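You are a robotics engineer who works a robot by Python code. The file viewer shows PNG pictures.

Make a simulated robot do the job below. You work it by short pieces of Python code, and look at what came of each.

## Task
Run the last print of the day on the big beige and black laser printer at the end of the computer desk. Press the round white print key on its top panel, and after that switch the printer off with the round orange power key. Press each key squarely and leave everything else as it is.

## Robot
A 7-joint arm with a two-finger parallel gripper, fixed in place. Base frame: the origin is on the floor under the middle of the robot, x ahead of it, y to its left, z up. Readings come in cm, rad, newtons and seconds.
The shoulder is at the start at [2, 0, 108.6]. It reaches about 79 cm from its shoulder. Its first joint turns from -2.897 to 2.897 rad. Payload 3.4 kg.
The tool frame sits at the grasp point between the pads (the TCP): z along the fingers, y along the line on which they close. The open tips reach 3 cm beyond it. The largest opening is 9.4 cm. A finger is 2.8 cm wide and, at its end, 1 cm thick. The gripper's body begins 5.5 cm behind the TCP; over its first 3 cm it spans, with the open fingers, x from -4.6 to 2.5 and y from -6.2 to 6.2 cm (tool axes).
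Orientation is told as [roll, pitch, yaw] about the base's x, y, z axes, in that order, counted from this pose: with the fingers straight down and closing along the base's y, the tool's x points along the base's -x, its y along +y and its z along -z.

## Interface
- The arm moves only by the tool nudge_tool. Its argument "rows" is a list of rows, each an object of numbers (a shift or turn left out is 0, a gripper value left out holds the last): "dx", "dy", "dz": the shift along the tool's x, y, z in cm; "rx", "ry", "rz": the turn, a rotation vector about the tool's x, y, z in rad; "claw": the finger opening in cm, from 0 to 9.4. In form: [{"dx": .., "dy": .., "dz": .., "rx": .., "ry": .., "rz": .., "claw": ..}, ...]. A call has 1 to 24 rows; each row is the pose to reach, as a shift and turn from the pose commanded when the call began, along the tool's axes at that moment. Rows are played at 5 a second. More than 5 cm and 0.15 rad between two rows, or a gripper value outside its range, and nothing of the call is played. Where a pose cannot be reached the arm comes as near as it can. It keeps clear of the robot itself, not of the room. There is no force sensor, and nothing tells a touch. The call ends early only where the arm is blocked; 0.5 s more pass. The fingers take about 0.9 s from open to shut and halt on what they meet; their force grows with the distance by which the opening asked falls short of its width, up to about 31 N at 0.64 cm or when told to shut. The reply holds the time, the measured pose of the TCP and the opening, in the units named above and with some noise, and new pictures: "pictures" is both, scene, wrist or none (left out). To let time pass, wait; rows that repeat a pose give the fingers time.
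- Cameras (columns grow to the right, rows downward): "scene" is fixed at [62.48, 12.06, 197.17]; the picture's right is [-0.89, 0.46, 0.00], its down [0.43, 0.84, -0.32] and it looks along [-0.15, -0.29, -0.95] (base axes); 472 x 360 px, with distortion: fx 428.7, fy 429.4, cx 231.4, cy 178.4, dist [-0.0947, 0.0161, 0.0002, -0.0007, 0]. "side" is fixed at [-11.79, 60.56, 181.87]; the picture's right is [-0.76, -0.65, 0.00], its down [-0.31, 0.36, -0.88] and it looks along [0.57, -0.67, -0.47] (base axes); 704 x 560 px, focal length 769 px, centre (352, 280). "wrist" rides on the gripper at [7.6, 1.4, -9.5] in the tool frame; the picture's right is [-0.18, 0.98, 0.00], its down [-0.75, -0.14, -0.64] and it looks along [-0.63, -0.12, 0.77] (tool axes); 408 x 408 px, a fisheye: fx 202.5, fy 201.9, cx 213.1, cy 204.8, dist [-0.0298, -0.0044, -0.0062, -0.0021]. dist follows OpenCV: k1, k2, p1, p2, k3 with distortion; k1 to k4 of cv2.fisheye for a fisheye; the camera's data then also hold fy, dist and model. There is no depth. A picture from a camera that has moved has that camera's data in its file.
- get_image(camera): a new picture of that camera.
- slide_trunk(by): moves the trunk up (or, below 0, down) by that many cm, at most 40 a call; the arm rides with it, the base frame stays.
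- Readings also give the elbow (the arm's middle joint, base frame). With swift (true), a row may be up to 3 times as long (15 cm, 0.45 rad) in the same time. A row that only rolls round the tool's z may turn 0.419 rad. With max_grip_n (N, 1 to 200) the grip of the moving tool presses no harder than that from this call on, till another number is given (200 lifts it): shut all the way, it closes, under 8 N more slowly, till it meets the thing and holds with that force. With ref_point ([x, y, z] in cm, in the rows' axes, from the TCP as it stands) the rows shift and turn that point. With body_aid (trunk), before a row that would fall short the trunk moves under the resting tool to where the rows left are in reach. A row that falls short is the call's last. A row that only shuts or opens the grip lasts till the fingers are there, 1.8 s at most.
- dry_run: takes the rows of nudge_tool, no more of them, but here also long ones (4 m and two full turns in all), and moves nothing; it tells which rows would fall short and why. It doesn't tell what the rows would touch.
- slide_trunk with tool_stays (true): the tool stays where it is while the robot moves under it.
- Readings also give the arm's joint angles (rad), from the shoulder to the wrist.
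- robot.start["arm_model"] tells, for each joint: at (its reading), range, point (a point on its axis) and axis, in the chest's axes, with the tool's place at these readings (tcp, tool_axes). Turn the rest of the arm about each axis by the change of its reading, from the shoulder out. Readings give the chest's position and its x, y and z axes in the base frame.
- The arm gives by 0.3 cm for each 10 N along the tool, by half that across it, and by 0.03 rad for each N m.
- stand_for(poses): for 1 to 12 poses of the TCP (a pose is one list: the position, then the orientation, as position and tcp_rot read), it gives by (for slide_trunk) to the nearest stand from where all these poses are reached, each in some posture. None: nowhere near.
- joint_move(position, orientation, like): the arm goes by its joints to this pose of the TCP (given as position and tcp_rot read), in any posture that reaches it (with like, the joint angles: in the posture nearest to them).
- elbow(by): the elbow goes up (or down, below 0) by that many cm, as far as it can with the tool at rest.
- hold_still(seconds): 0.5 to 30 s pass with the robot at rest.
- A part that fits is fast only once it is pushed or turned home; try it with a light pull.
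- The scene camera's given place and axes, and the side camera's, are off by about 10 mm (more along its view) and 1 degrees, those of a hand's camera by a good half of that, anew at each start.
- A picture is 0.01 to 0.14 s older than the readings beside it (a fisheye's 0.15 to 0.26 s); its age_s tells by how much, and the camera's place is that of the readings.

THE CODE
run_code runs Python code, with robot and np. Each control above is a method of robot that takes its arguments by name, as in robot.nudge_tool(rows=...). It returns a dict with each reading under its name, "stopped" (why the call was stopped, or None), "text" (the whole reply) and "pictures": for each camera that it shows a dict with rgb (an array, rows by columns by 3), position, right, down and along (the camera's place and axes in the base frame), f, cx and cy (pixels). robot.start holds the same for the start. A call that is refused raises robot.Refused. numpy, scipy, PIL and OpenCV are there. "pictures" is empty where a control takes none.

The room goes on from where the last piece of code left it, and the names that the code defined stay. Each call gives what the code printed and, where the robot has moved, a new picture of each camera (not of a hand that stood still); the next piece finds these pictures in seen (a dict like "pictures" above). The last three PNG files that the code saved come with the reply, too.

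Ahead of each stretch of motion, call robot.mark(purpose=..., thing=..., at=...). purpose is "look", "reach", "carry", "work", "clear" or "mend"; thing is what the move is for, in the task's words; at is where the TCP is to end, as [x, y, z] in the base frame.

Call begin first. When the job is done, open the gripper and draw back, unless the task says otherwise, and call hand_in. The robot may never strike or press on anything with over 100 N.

Request:
begin()

```text
The code runs in /workdir/runs/start0.
time: 0.0
position: [26.76, -21.82, 132.75]
tcp_rot: [-0.007, -0.007, 0.0]
width: 9.41
joint angles: [0.803, 0.241, 0.098, 0.881, -0.058, 2.011, -0.656]
elbow: [9.73, -7.58, 138.8]
trunk travel left (down, up): [-20.5, 18.1]
chest position: [0.04, -0.1, 108.6]
chest axes: [[1.0, -0.0002, -0.0009], [0.0002, 1.0, 0.0], [0.0009, 0.0, 1.0]]
at 0 s; pictures: scene, wrist, side
```

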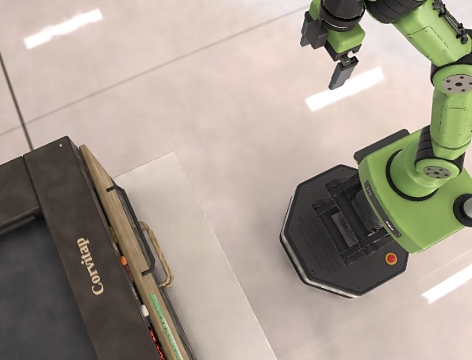

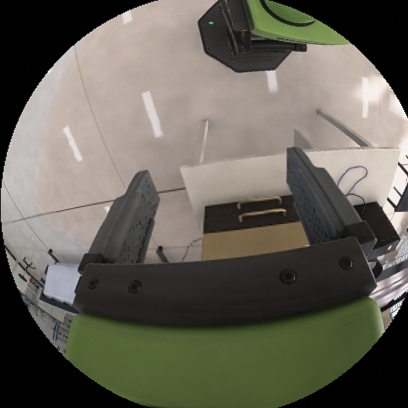

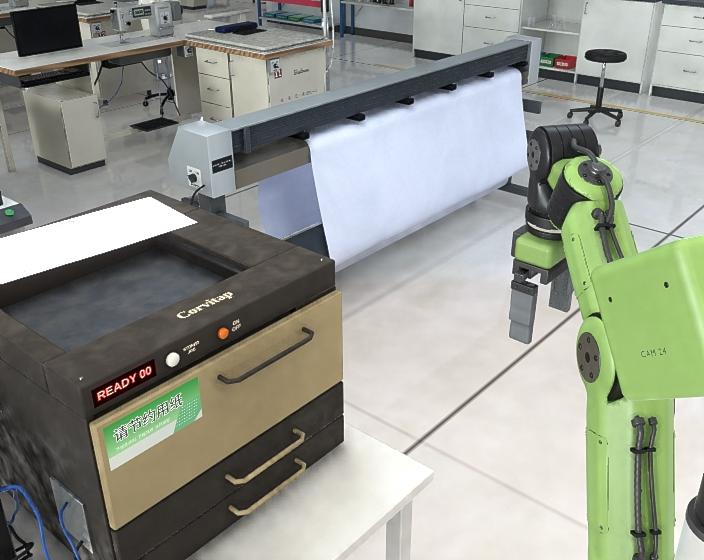

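```python
import numpy as np, cv2
from PIL import Image
S=robot.start
print(S.keys())
for k,v in S['pictures'].items():
    print(k,{a:(b if a!='rgb' else b.shape) for a,b in v.items()})
print(S['arm_model'])
print(S['text'])
def crop(img,x0,y0,x1,y1,s,name):
    c=img[y0:y1,x0:x1]
    c=cv2.resize(c,None,fx=s,fy=s,interpolation=cv2.INTER_CUBIC)
    Image.fromarray(c).save(name)
crop(S['pictures']['side']['rgb'],70,270,290,430,5,'a.png')
crop(S['pictures']['scene']['rgb'],60,200,200,360,6,'b.png')
```

```text
dict_keys(['stopped', 'text', 'time', 'position', 'tcp_rot', 'width', 'joint angles', 'elbow', 'trunk travel left (down, up)', 'chest position', 'chest axes', 'pictures', 'arm_model'])
scene {'position': array([ 62.48,  12.06, 197.17]), 'right': array([-0.889 ,  0.4579,  0.    ]), 'down': array([ 0.4335,  0.8416, -0.3222]), 'along': array([-0.1475, -0.2864, -0.9467]), 'f': 428.7, 'cx': 231.4, 'cy': 178.4, 'fy': 429.4, 'dist': array([-0.0947,  0.0161,  0.0002, -0.0007,  0.    ]), 'model': 'radial', 'age_s': 0.096, 'rgb': (360, 472, 3)}
wrist {'position': array([ 19.  , -20.54, 142.25]), 'right': array([ 0.1848,  0.9827, -0.007 ]), 'down': array([ 0.7491, -0.1362,  0.6483]), 'along': array([ 0.6361, -0.125 , -0.7613]), 'f': 202.5, 'cx': 213.1, 'cy': 204.8, 'fy': 201.9, 'dist': array([-0.0298, -0.0044, -0.0062, -0.0021]), 'model': 'fisheye', 'age_s': 0.219, 'rgb': (408, 408, 3)}
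side {'position': array([-11.79,  60.56, 181.87]), 'right': array([-0.7612, -0.6485,  0.    ]), 'down': array([-0.308 ,  0.3615, -0.88  ]), 'along': array([ 0.5707, -0.6699, -0.4749]), 'f': 769.3, 'cx': 352.0, 'cy': 280.0, 'age_s': 0.079, 'rgb': (560, 704, 3)}
{'at': [0.80355, 0.24155, 0.09809, 0.88122, -0.05725, 2.00992, -0.65677], 'range': [[-2.86234, 2.86234], [-1.46608, 2.05949], [-2.56563, 2.56563], [0.03491, 2.56563], [-1.46608, 1.46608], [-2.00713, 2.00713], [-3.00197, 3.00197]], 'point': [[1.92, 0.0, -15.35], [1.91, 0.0, 0.08], [3.5, -1.67, 9.46], [9.78, -7.71, 30.52], [21.14, -17.79, 41.68], [26.26, -21.74, 44.8], [26.32, -21.79, 37.8]], 'axis': [[0.0009, 0.0, -1.0], [0.7198, 0.6942, 0.0006], [0.1652, -0.1722, 0.9711], [0.6504, 0.7592, 0.024], [0.3442, -0.2664, -0.9003], [0.6106, 0.7919, -0.0009], [0.0083, -0.0076, -0.9999]], 'slides': [False, False, False, False, False, False, False], 'tcp': [26.43, -21.89, 24.3], 'tool_axes': [[-1.0, 0.0, -0.0083], [0.0001, 1.0, -0.0076], [0.0083, -0.0076, -0.9999]]}
time: 0.0
position: [26.76, -21.82, 132.75]
tcp_rot: [-0.007, -0.007, 0.0]
width: 9.41
joint angles: [0.803, 0.241, 0.098, 0.881, -0.058, 2.011, -0.656]
elbow: [9.73, -7.58, 138.8]
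trunk travel left (down, up): [-20.5, 18.1]
chest position: [0.04, -0.1, 108.6]
chest axes: [[1.0, -0.0002, -0.0009], [0.0002, 1.0, 0.0], [0.0009, 0.0, 1.0]]
at 0 s; pictures: a.png, b.png
```

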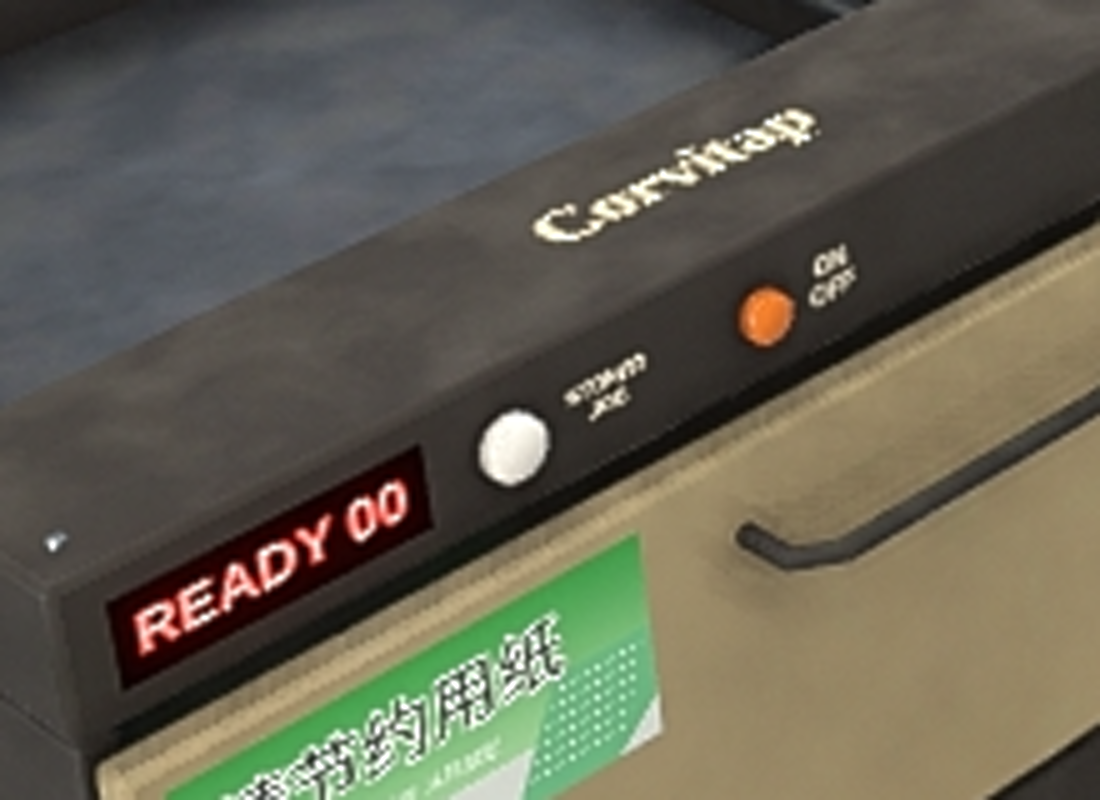

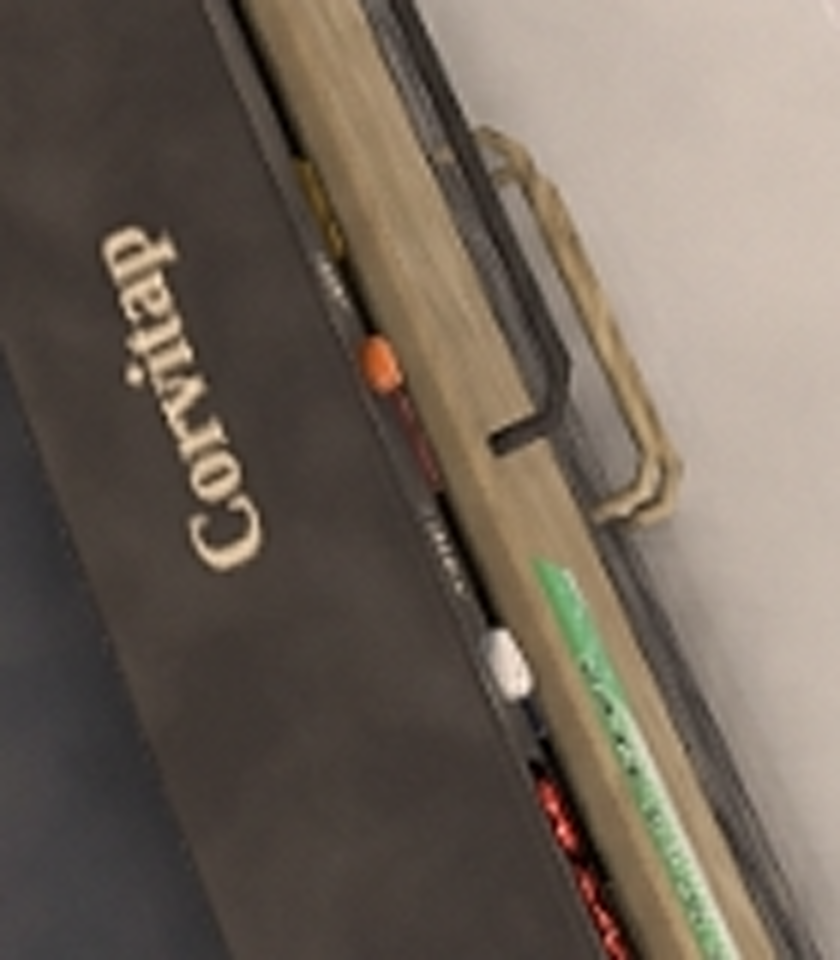

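```python
def ray(cam,u,v):
    fx=cam['f']; fy=cam.get('fy',fx)
    K=np.array([[fx,0,cam['cx']],[0,fy,cam['cy']],[0,0,1]])
    p=np.array([[[u,v]]],float)
    m=cam.get('model')
    if m=='fisheye': n=cv2.fisheye.undistortPoints(p,K,np.array(cam['dist'],float))[0,0]
    elif m=='radial': n=cv2.undistortPoints(p,K,np.array(cam['dist'],float))[0,0]
    else: n=np.array([(u-cam['cx'])/fx,(v-cam['cy'])/fy])
    d=n[0]*np.array(cam['right'])+n[1]*np.array(cam['down'])+np.array(cam['along'])
    return np.array(cam['position'],float),d/np.linalg.norm(d)
def proj(cam,P):
    fx=cam['f']; fy=cam.get('fy',fx)
    K=np.array([[fx,0,cam['cx']],[0,fy,cam['cy']],[0,0,1]])
    R=np.array([cam['right'],cam['down'],cam['along']])
    q=(np.atleast_2d(P)-cam['position'])@R.T
    m=cam.get('model')
    if m=='fisheye':
        r=np.hypot(q[:,0],q[:,1]); th=np.arctan2(r,q[:,2]); k=cam['dist']
        td=th*(1+k[0]*th**2+k[1]*th**4+k[2]*th**6+k[3]*th**8)
        return np.c_[fx*td*q[:,0]/r+cam['cx'],fy*td*q[:,1]/r+cam['cy']]
    d=np.array(cam['dist'],float) if m=='radial' else np.zeros(5)
    return cv2.projectPoints(q,np.zeros(3),np.zeros(3),K,d)[0][:,0]
def tri(rays):
    A=np.zeros((3,3));b=np.zeros(3)
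    for o,d in rays:
        M=np.eye(3)-np.outer(d,d);A+=M;b+=M@o
    P=np.linalg.solve(A,b)
    return P,[np.linalg.norm(np.cross(P-o,d)) for o,d in rays]
sc=S['pictures']['scene'];sd=S['pictures']['side'];wr=S['pictures']['wrist']
def A(x,y):return (70+(x+.5)/5-.5,270+(y+.5)/5-.5)
def B(x,y):return (60+(x+.5)/6-.5,200+(y+.5)/6-.5)
pts={'white':(A(513,447),B(510,664)),'orange':(A(766,317),B(381,363)),
'handleL':(A(745,535),B(495,443)),'greenTR':(A(638,535),B(537,558)),'C':(A(540,228),B(215,570)),'p':(A(815,115),B(125,228)),'dispTR':(A(420,447),B(530,765))}
for k,(a,b) in pts.items():
    print(k,tri([ray(sd,*a),ray(sc,*b)]))
crop(sd['rgb'],230,210,400,380,6,'a.png')
crop(sc['rgb'],10,120,190,260,6,'b.png')
crop(wr['rgb'],130,120,408,300,4,'c.png')
```

```text
white (array([ 75.90155963,   2.18257612, 112.90558748]), [np.float64(0.39695944976998404), np.float64(0.39695944976997777)])
orange (array([ 75.91174797,  -8.45474656, 112.63581938]), [np.float64(0.31533476293306245), np.float64(0.3153347629330633)])
handleL (array([ 74.50409088,  -5.62957421, 105.90997897]), [np.float64(0.28291430637054354), np.float64(0.28291430637054243)])
greenTR (array([ 74.39162322,  -1.08562714, 108.41348931]), [np.float64(0.3979569587969134), np.float64(0.3979569587969069)])
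C (array([ 82.59256565,  -4.36543381, 115.37616558]), [np.float64(0.5052340337700475), np.float64(0.5052340337700438)])
p (array([ 81.27271914, -15.65105897, 115.37113595]), [np.float64(0.35657728612490375), np.float64(0.35657728612492146)])
dispTR (array([ 76.31552582,   5.3337214 , 114.35604731]), [np.float64(0.4638408736950431), np.float64(0.463840873695053)])
at 0 s; pictures: a.png, b.png, c.png
```

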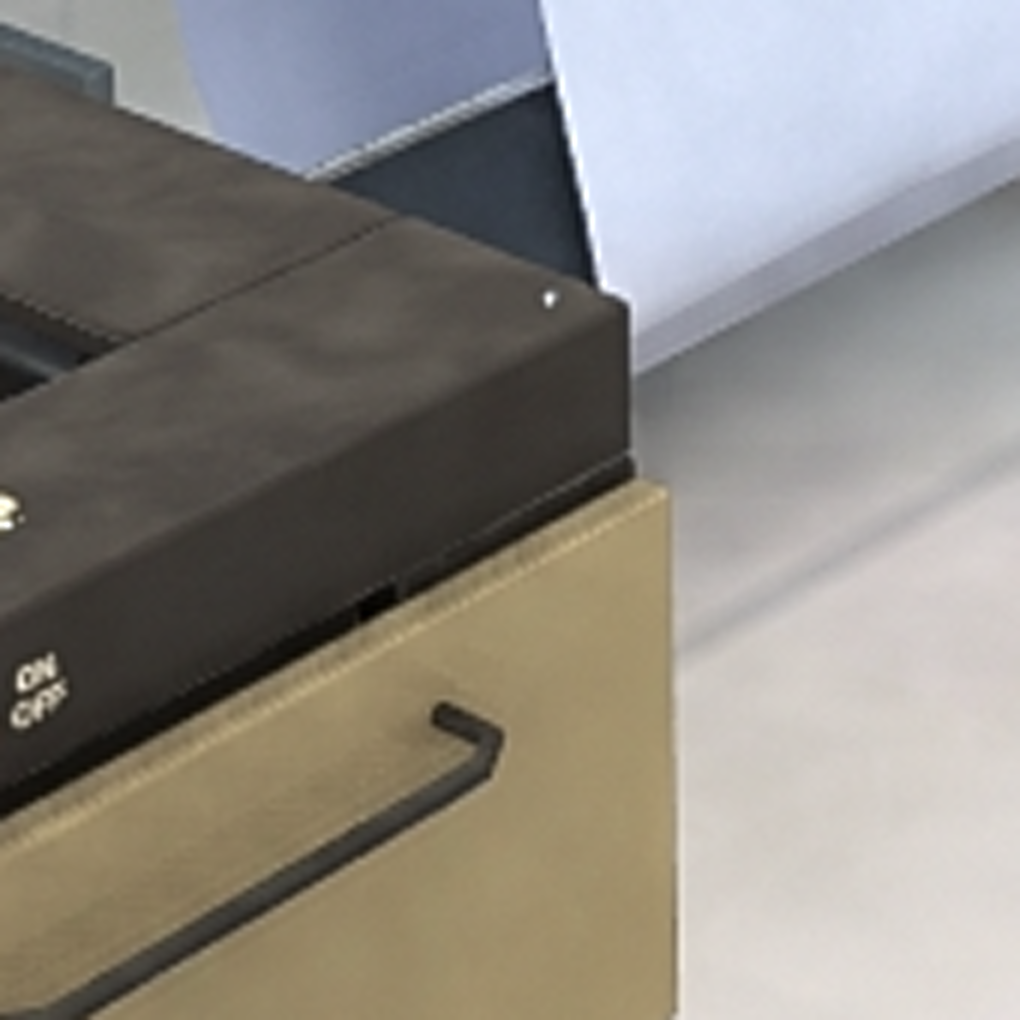

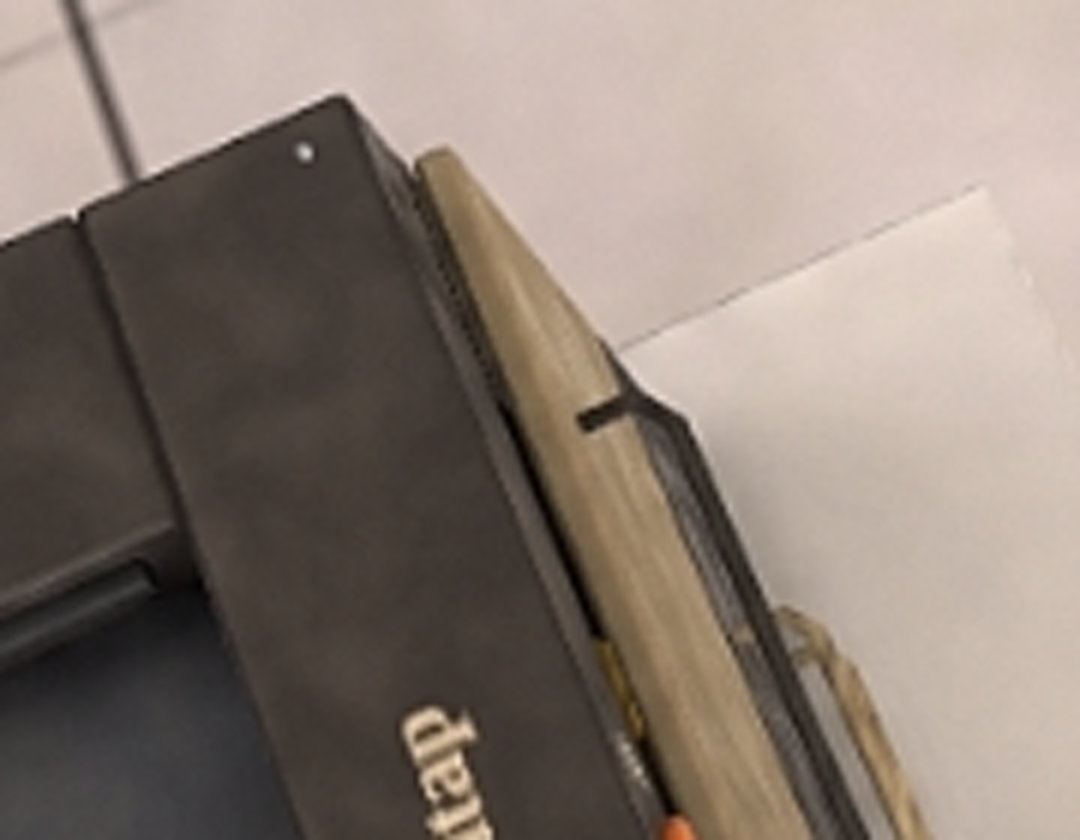

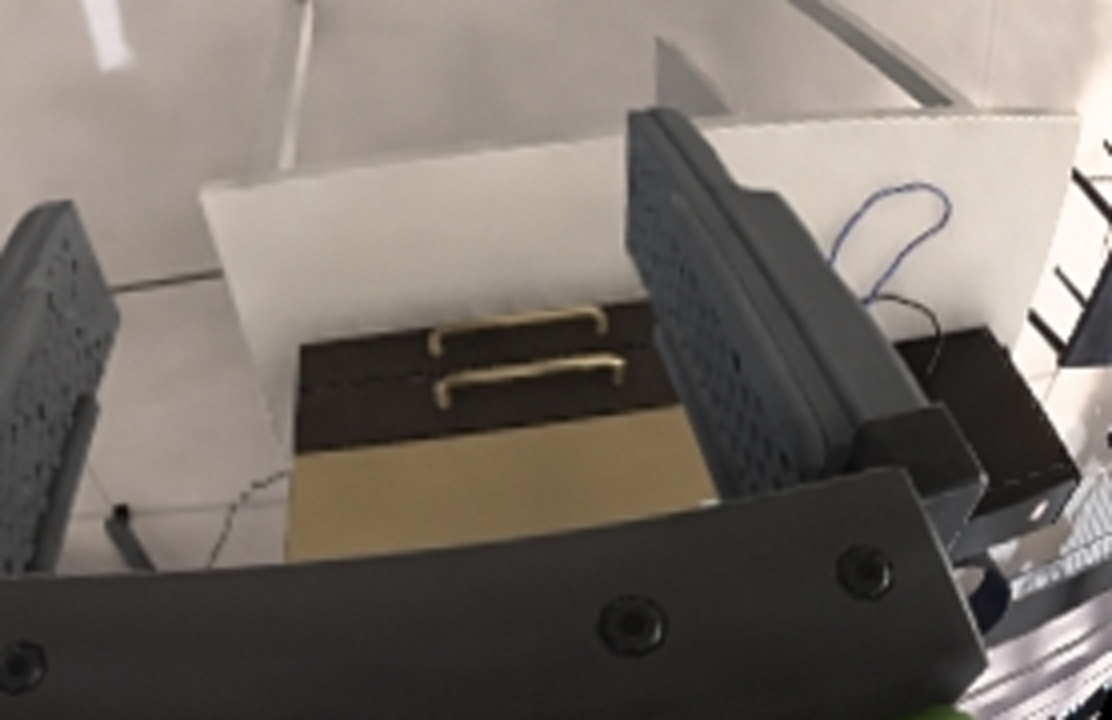

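```python
def A2(x,y):return (230+(x+.5)/6-.5,210+(y+.5)/6-.5)
def B2(x,y):return (10+(x+.5)/6-.5,120+(y+.5)/6-.5)
pts2={'screw':(A2(549,298),B2(304,152)),'corner':(A2(628,300),B2(345,96)),'doorTR':(A2(670,490),B2(450,149)),'handleR':(A2(440,715),B2(583,422)),
'handleRknee':(A2(490,768),B2(685,422)),'handleLknee':(A(845,555),B(562,360)),'seam':(A2(402,214),B2(77,217)),'desk':((433,472),B2(985,186))}
for k,(a,b) in pts2.items():
    print(k,*tri([ray(sd,*a),ray(sc,*b)]))
def onz(cam,u,v,z):
    o,d=ray(cam,u,v);return o+d*(z-o[2])/d[2]
for p in [B2(345,96),B(205,0),B(600,955),B2(77,217),B(0,345),B(232,958)]:
    print('scene edge',onz(sc,*p,115.4))
for p in [A(55,595),A2(628,300),A(58,541),A2(549,298)]:
    print('side edge',onz(sd,*p,115.4))
from scipy.spatial.transform import Rotation as Rot
R0=np.diag([-1.,1,-1])
def Rof(rpy): return Rot.from_euler('xyz',rpy).as_matrix()@R0
print(Rof(S['tcp_rot']))
Rg=Rof([0,-np.pi/2,0]);print(Rg.round(3))
print(robot.stand_for(poses=[[62,2.2,112.9,0,-np.pi/2,0],[74,2.2,112.9,0,-np.pi/2,0],[74,-8.5,112.7,0,-np.pi/2,0]])['text'])
```

```text
screw [ 78.32193671 -35.95065138 115.18461844] [np.float64(0.07640620466145719), np.float64(0.07640620466147778)]
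corner [ 76.23644948 -37.33011367 115.23763556] [np.float64(0.13540479367489425), np.float64(0.13540479367491282)]
doorTR [ 74.41598538 -37.1618463  108.99885265] [np.float64(0.17825732753630996), np.float64(0.1782573275363322)]
handleR [ 74.3205638  -26.16611864 105.72020752] [np.float64(0.16716497824764473), np.float64(0.16716497824765225)]
handleRknee [ 70.75576919 -24.41409925 106.03908275] [np.float64(0.3304611910192387), np.float64(0.33046119101921767)]
handleLknee [ 71.23278506  -7.21664734 105.74770392] [np.float64(0.24379037873803003), np.float64(0.24379037873802892)]
seam [ 86.48145988 -37.56533898 115.00557534] [np.float64(0.1173509962479825), np.float64(0.11735099624796691)]
desk [ 54.71205491 -43.28787651  70.33471387] [np.float64(0.19371764676488032), np.float64(0.19371764676488287)]
scene edge [ 76.2773251  -37.10265126 115.4       ]
scene edge [ 76.25679861 -21.31126316 115.4       ]
scene edge [ 76.78504578  11.73987482 115.4       ]
scene edge [ 86.42221765 -37.21641969 115.4       ]
scene edge [ 86.51756215 -13.62145375 115.4       ]
scene edge [ 86.79477637   6.89408947 115.4       ]
side edge [ 76.49568869  17.28214733 115.4       ]
side edge [ 76.00887483 -37.26268325 115.4       ]
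side edge [ 78.77704533  15.73876827 115.4       ]
side edge [ 78.02215938 -35.73319589 115.4       ]
[[-9.99975500e-01  4.89991997e-05  6.99977134e-03]
 [-3.38813179e-21  9.99975500e-01 -6.99994283e-03]
 [-6.99994283e-03 -6.99977134e-03 -9.99951001e-01]]
[[-0.  0.  1.]
 [ 0.  1.  0.]
 [-1.  0. -0.]]
by: 0.0
at 0 s; pictures: scene, wrist, side
```

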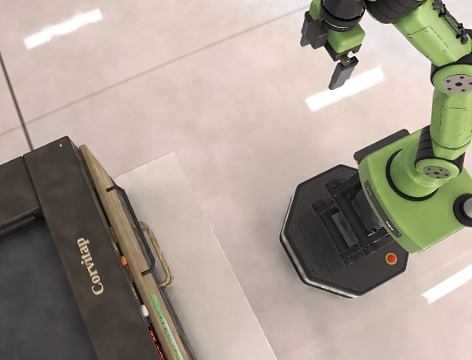

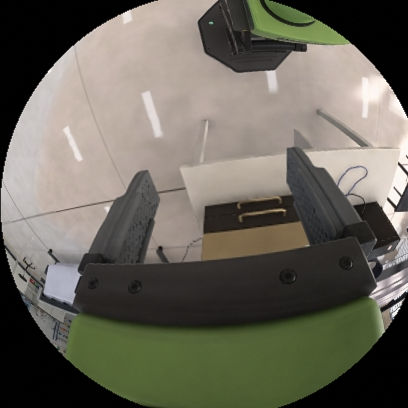

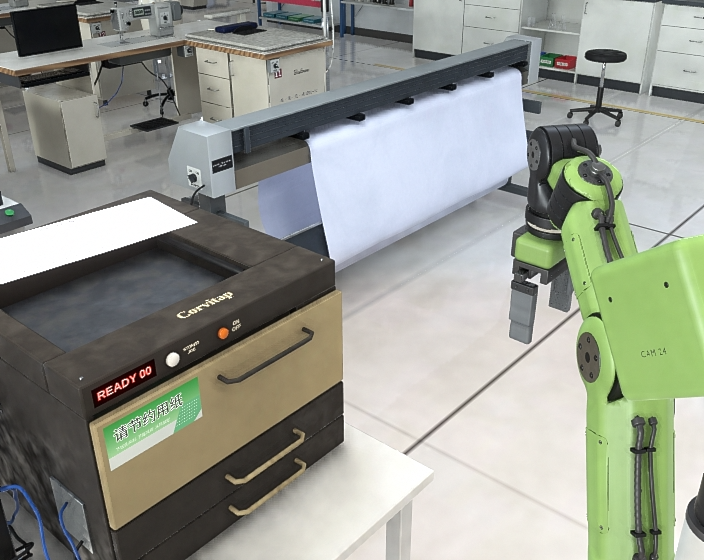

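```python
cur={'p':np.array(S['position'],float),'R':Rof(S['tcp_rot'])}
def mkrows(poses,claws=None,p0=None,Rc=None):
    p0=cur['p'] if p0 is None else p0; Rc=cur['R'] if Rc is None else Rc
    rows=[]
    for i,(p,R) in enumerate(poses):
        d=Rc.T@(np.array(p)-p0); r=Rot.from_matrix(Rc.T@R).as_rotvec()
        row=dict(dx=float(d[0]),dy=float(d[1]),dz=float(d[2]),rx=float(r[0]),ry=float(r[1]),rz=float(r[2]))
        if claws is not None: row['claw']=float(claws[i])
        rows.append(row)
    return rows
def ease(n):
    t=np.arange(1,n+1)/n
    return 0.5*t+0.5*(3*t**2-2*t**3)
def line(p1,R1,n,p0=None,Rc=None):
    p0=cur['p'] if p0 is None else p0; Rc=cur['R'] if Rc is None else Rc
    rv=Rot.from_matrix(Rc.T@R1).as_rotvec()
    return [(p0+(np.array(p1)-p0)*s,Rc@Rot.from_rotvec(rv*s).as_matrix()) for s in ease(n)]
P1=np.array([61,2.2,112.9])
poses=line(P1,Rg,15)
rows=mkrows(poses,np.clip(np.linspace(8.4,-3,15),0,9.4))
print(robot.dry_run(rows=rows)['text'])
ext=poses[2::3]+[([74,2.2,112.9],Rg),([69,2.2,112.9],Rg),([69,-8.5,112.7],Rg),([74,-8.5,112.7],Rg),([60,-8.5,112.7],Rg)]
print(robot.dry_run(rows=mkrows(ext))['text'])
```

```text
every row is in reach
every row is in reach
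at 0 s; pictures: scene, wrist, side
```

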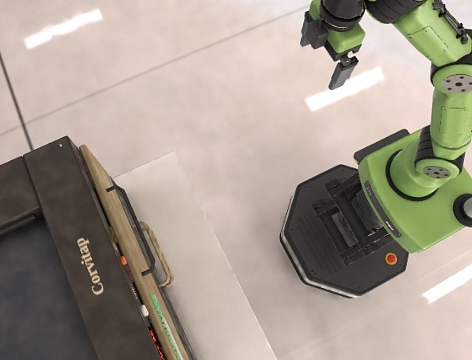

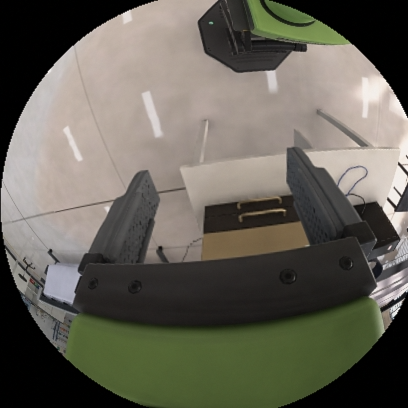

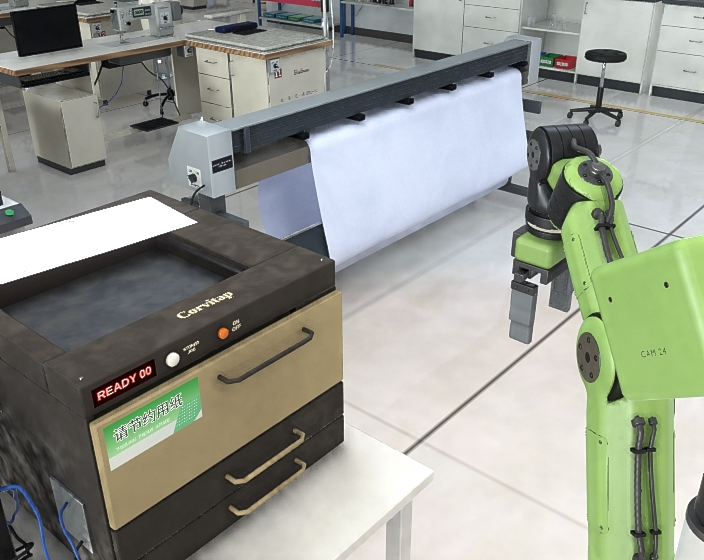

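```python
robot.mark(purpose="reach",thing="round white print key",at=[61,2.2,112.9])
r1=robot.nudge_tool(rows=rows,pictures="both")
print(r1['text'])
cur={'p':P1.copy(),'R':Rg.copy()}
print(Rof(r1['tcp_rot']).round(4))
```

```text
time: 4.5
position: [60.89, 2.26, 112.97]
tcp_rot: [-0.27, -1.567, 0.267]
width: 0.0
joint angles: [0.74, 1.187, 1.494, 1.944, 0.522, -1.098, -0.775]
elbow: [26.37, -17.7, 120.65]
joints allow a turn about the tool's z of: [5.236, -2.967]
trunk travel left (down, up): [-20.5, 18.1]
chest position: [0.14, -0.02, 108.51]
chest axes: [[1.0, 0.0, -0.0017], [0.0, 1.0, -0.0003], [0.0017, 0.0003, 1.0]]
[[-0.0037  0.003   1.    ]
 [-0.001   1.     -0.003 ]
 [-1.     -0.001  -0.0037]]
at 4 s; pictures: scene, wrist, side
```

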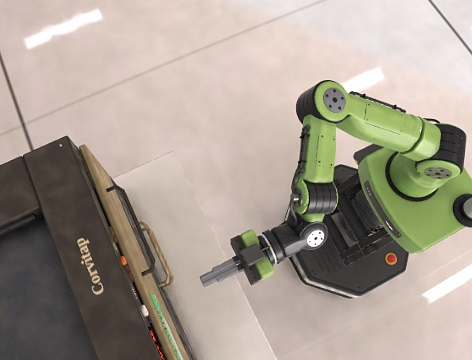

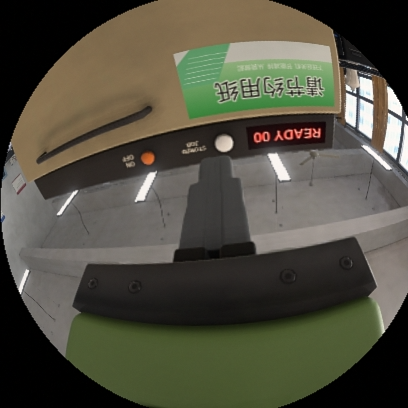

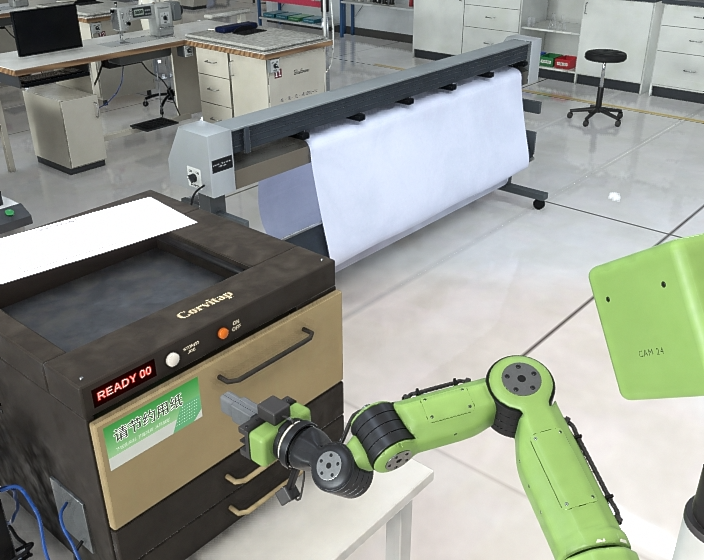

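```python
def avg(camname,n=4):
    ims=[robot.get_image(camera=camname)['pictures'][camname] for _ in range(n)]
    c=dict(ims[-1]); c['rgb']=np.mean([i['rgb'].astype(float) for i in ims],0).round().astype(np.uint8)
    for k in ['position','right','down','along']: c[k]=np.mean([i[k] for i in ims],0)
    return c
w1=avg('wrist');sc1=avg('scene');sd1=avg('side')
print({k:v for k,v in w1.items() if k!='rgb'})
crop(w1['rgb'],120,110,280,230,7,'a.png')
crop(sc1['rgb'],110,220,280,340,6,'b.png')
crop(sd1['rgb'],150,310,310,460,6,'c.png')
W=np.array([75.9,2.18,112.9]);O=np.array([75.9,-8.45,112.64])
print(proj(w1,[W,O]))
R1=Rof(r1['tcp_rot']);p1=np.array(r1['position'])
tipc=np.array([[x,y,3] for x in(-1.4,1.4) for y in (-1,1)]+[[0,0,3]])
T=p1+tipc@R1.T
print(T)
print('w',(proj(w1,T)-[120,110]+.5)*7-.5)
print('sc',(proj(sc1,T)-[110,220]+.5)*6-.5)
print('sd',(proj(sd1,T)-[150,310]+.5)*6-.5)
```

```text
{'position': array([ 51.37,   3.57, 105.51]), 'right': array([0.0038, 0.9831, 0.1831]), 'down': array([-0.6398, -0.1384,  0.756 ]), 'along': array([ 0.7686, -0.1199,  0.6284]), 'f': 202.5, 'cx': 213.1, 'cy': 204.8, 'fy': 201.9, 'dist': array([-0.0298, -0.0044, -0.0062, -0.0021]), 'model': 'fisheye', 'age_s': 0.207}
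[[213.7436391  125.07936148]
 [135.77562558 140.85987674]]
[[ 63.89209478   1.25240179 114.36002617]
 [ 63.89809107   3.25239177 114.35800097]
 [ 63.88184174   1.24959726 111.56004634]
 [ 63.88783802   3.24958725 111.55802115]
 [ 63.8899664    2.25099452 112.95902366]]
w [[598.86257765 575.37153049]
 [780.19529207 548.21610047]
 [540.56207873 352.24282874]
 [741.07779319 318.78924691]
 [665.85689117 453.74652719]]
sc [[535.46121878 326.82441641]
 [563.07283596 383.91933565]
 [541.89431844 335.96006565]
 [568.6660465  391.27680002]
 [552.27849339 359.48467817]]
sd [[445.82235489 410.96378732]
 [383.92692695 447.24057341]
 [454.96603395 502.12676078]
 [393.89051911 539.04410208]
 [419.8575291  475.00125123]]
at 4 s; pictures: a.png, b.png, c.png
```

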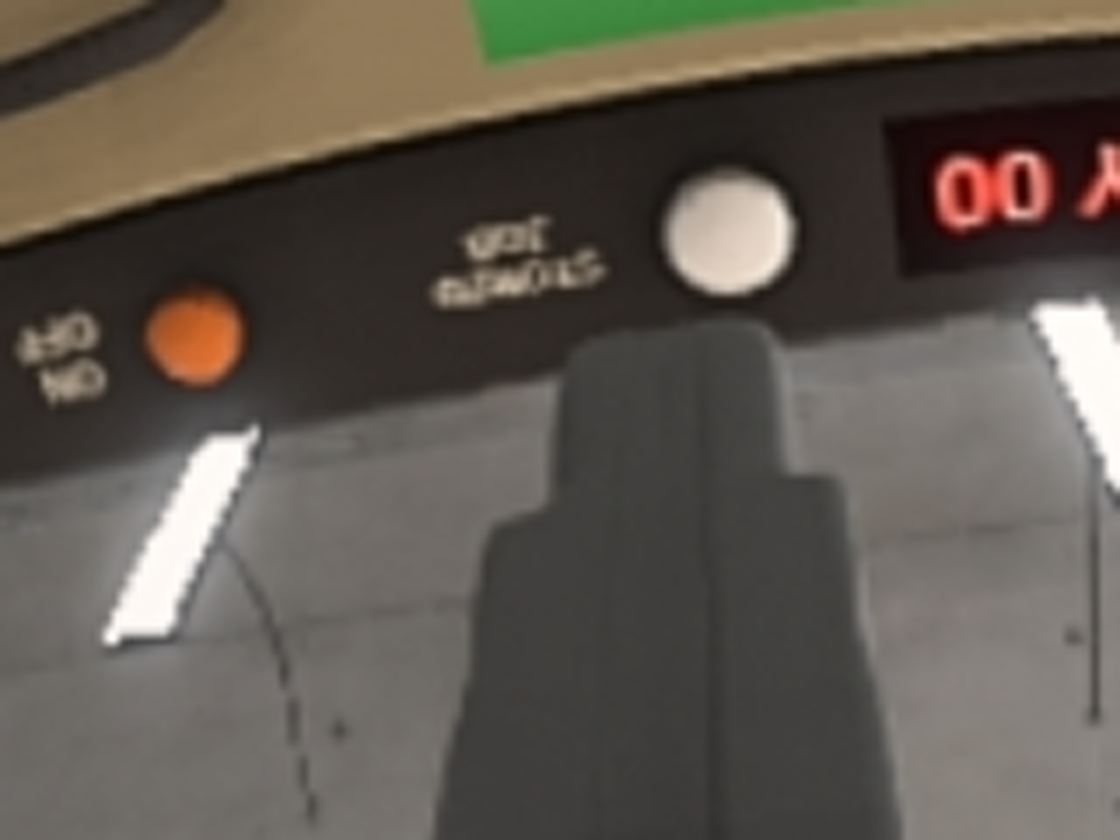

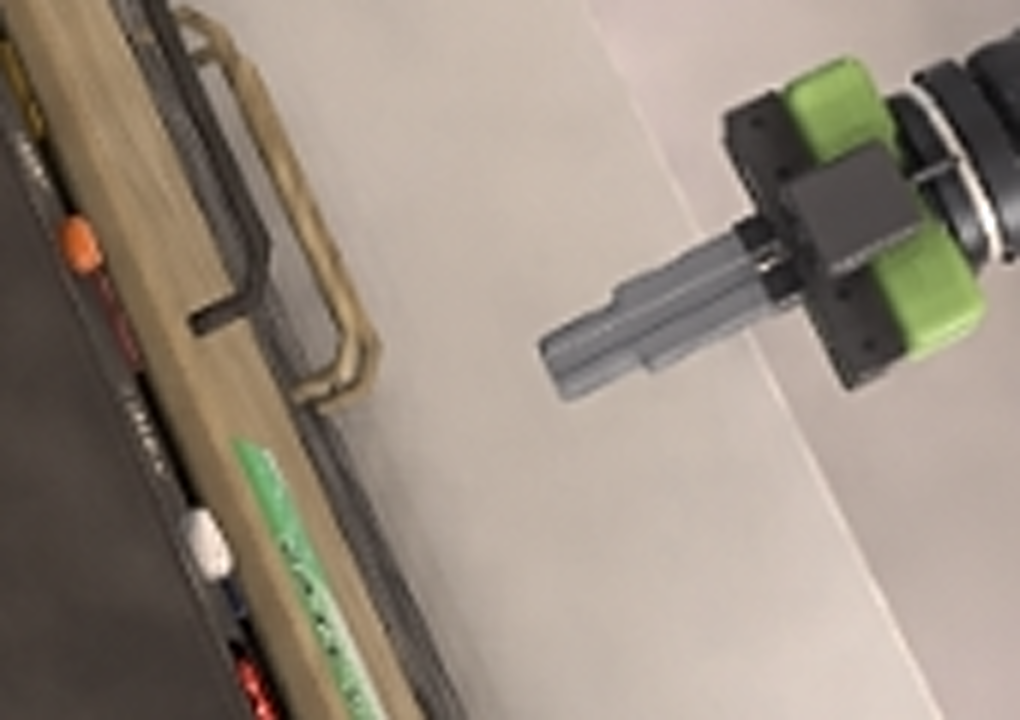

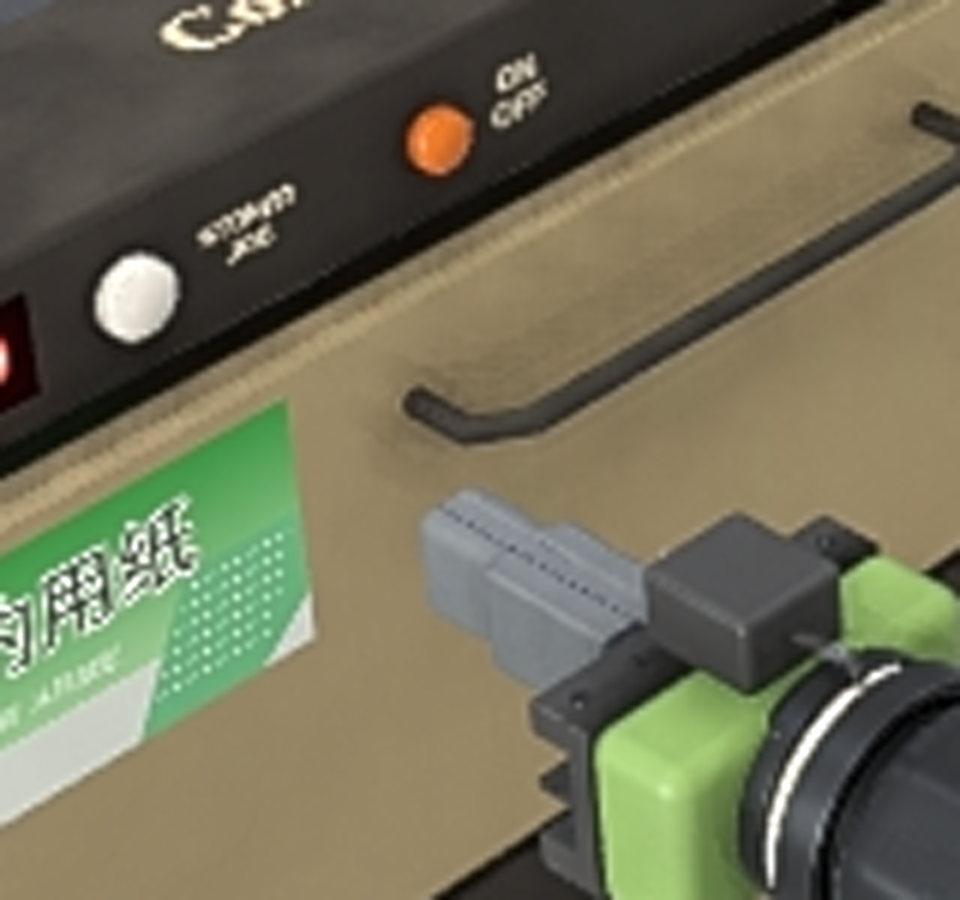

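```python
crop(w1['rgb'],20,30,360,210,3,'a.png')
crop(sd['rgb'],490,240,600,360,8,'b.png')
crop(sc['rgb'],290,10,380,100,10,'c.png')
Rs=Rof(S['tcp_rot']);ps=np.array(S['position'])
t0=np.array([[x,y,3] for y in (4.7,5.7,-4.7,-5.7) for x in(-1.4,1.4)])
T0=ps+t0@Rs.T
for t,a,b,c in zip(t0,(proj(sd,T0)-[490,240]+.5)*8-.5,(proj(sc,T0)-[290,10]+.5)*10-.5,proj(wr,T0)): print(t,a.round(),b.round(),c.round(1))
```

```text
[-1.4  4.7  3. ] [133. 662.] [359. 714.] [279.5 182.8]
[1.4 4.7 3. ] [286. 723.] [487. 655.] [279.2 150.3]
[-1.4  5.7  3. ] [101. 688.] [387. 757.] [291.5 181.2]
[1.4 5.7 3. ] [255. 749.] [516. 698.] [292.3 148.9]
[-1.4 -4.7  3. ] [414. 441.] [ 97. 327.] [162.5 200.1]
[ 1.4 -4.7  3. ] [563. 495.] [223. 273.] [150.5 171.2]
[-1.4 -5.7  3. ] [442. 420.] [ 71. 288.] [151.5 201.9]
[ 1.4 -5.7  3. ] [590. 473.] [196. 235.] [138.9 173.8]
at 4 s; pictures: a.png, b.png, c.png
```

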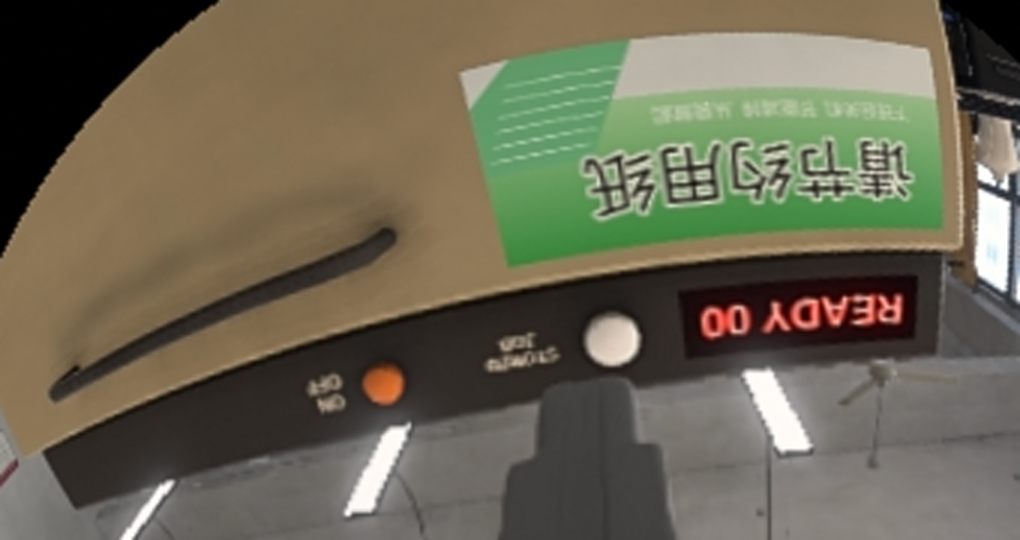

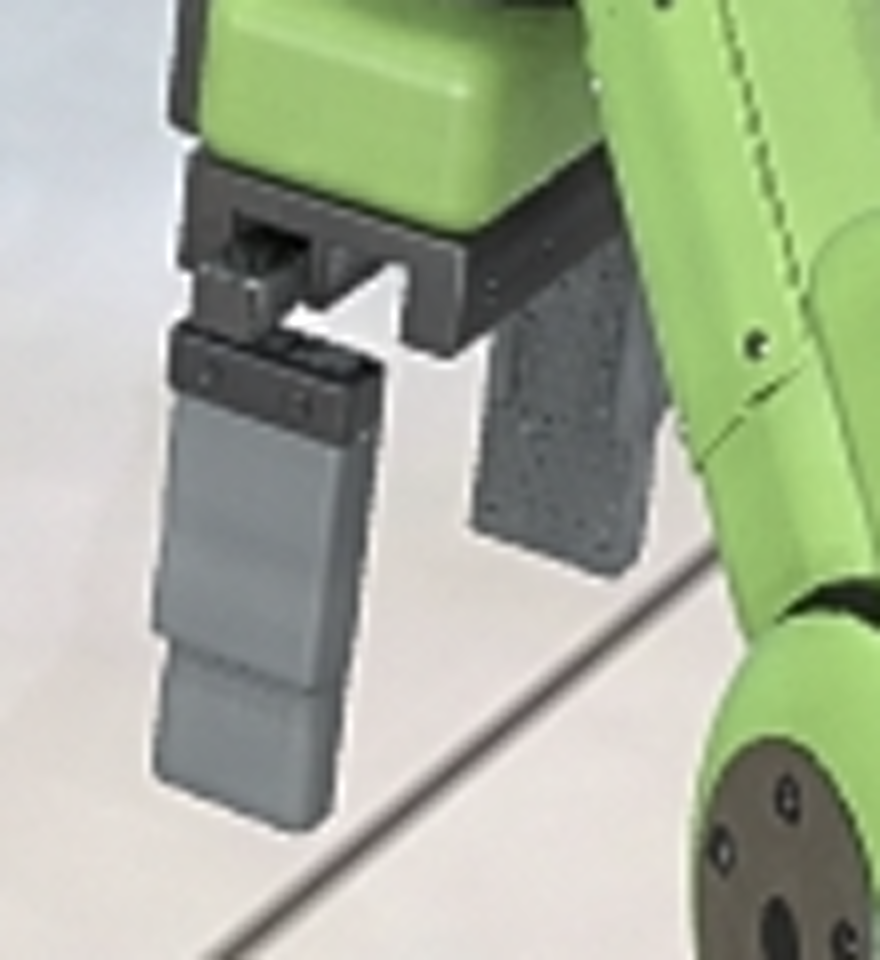

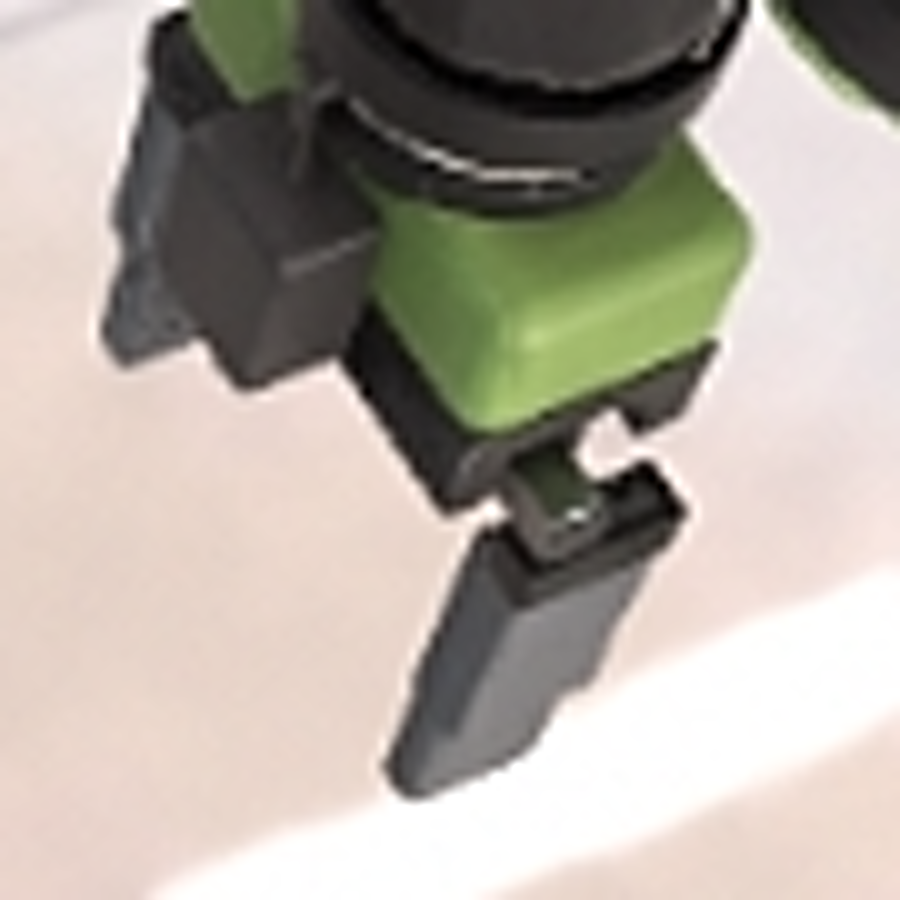

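```python
crop(sd1['rgb'],70,340,240,480,6,'a.png')
crop(w1['rgb'],160,30,350,170,6,'b.png')
crop(wr['rgb'],100,135,340,225,5,'c.png')
```

```text
at 4 s; pictures: a.png, b.png, c.png
```

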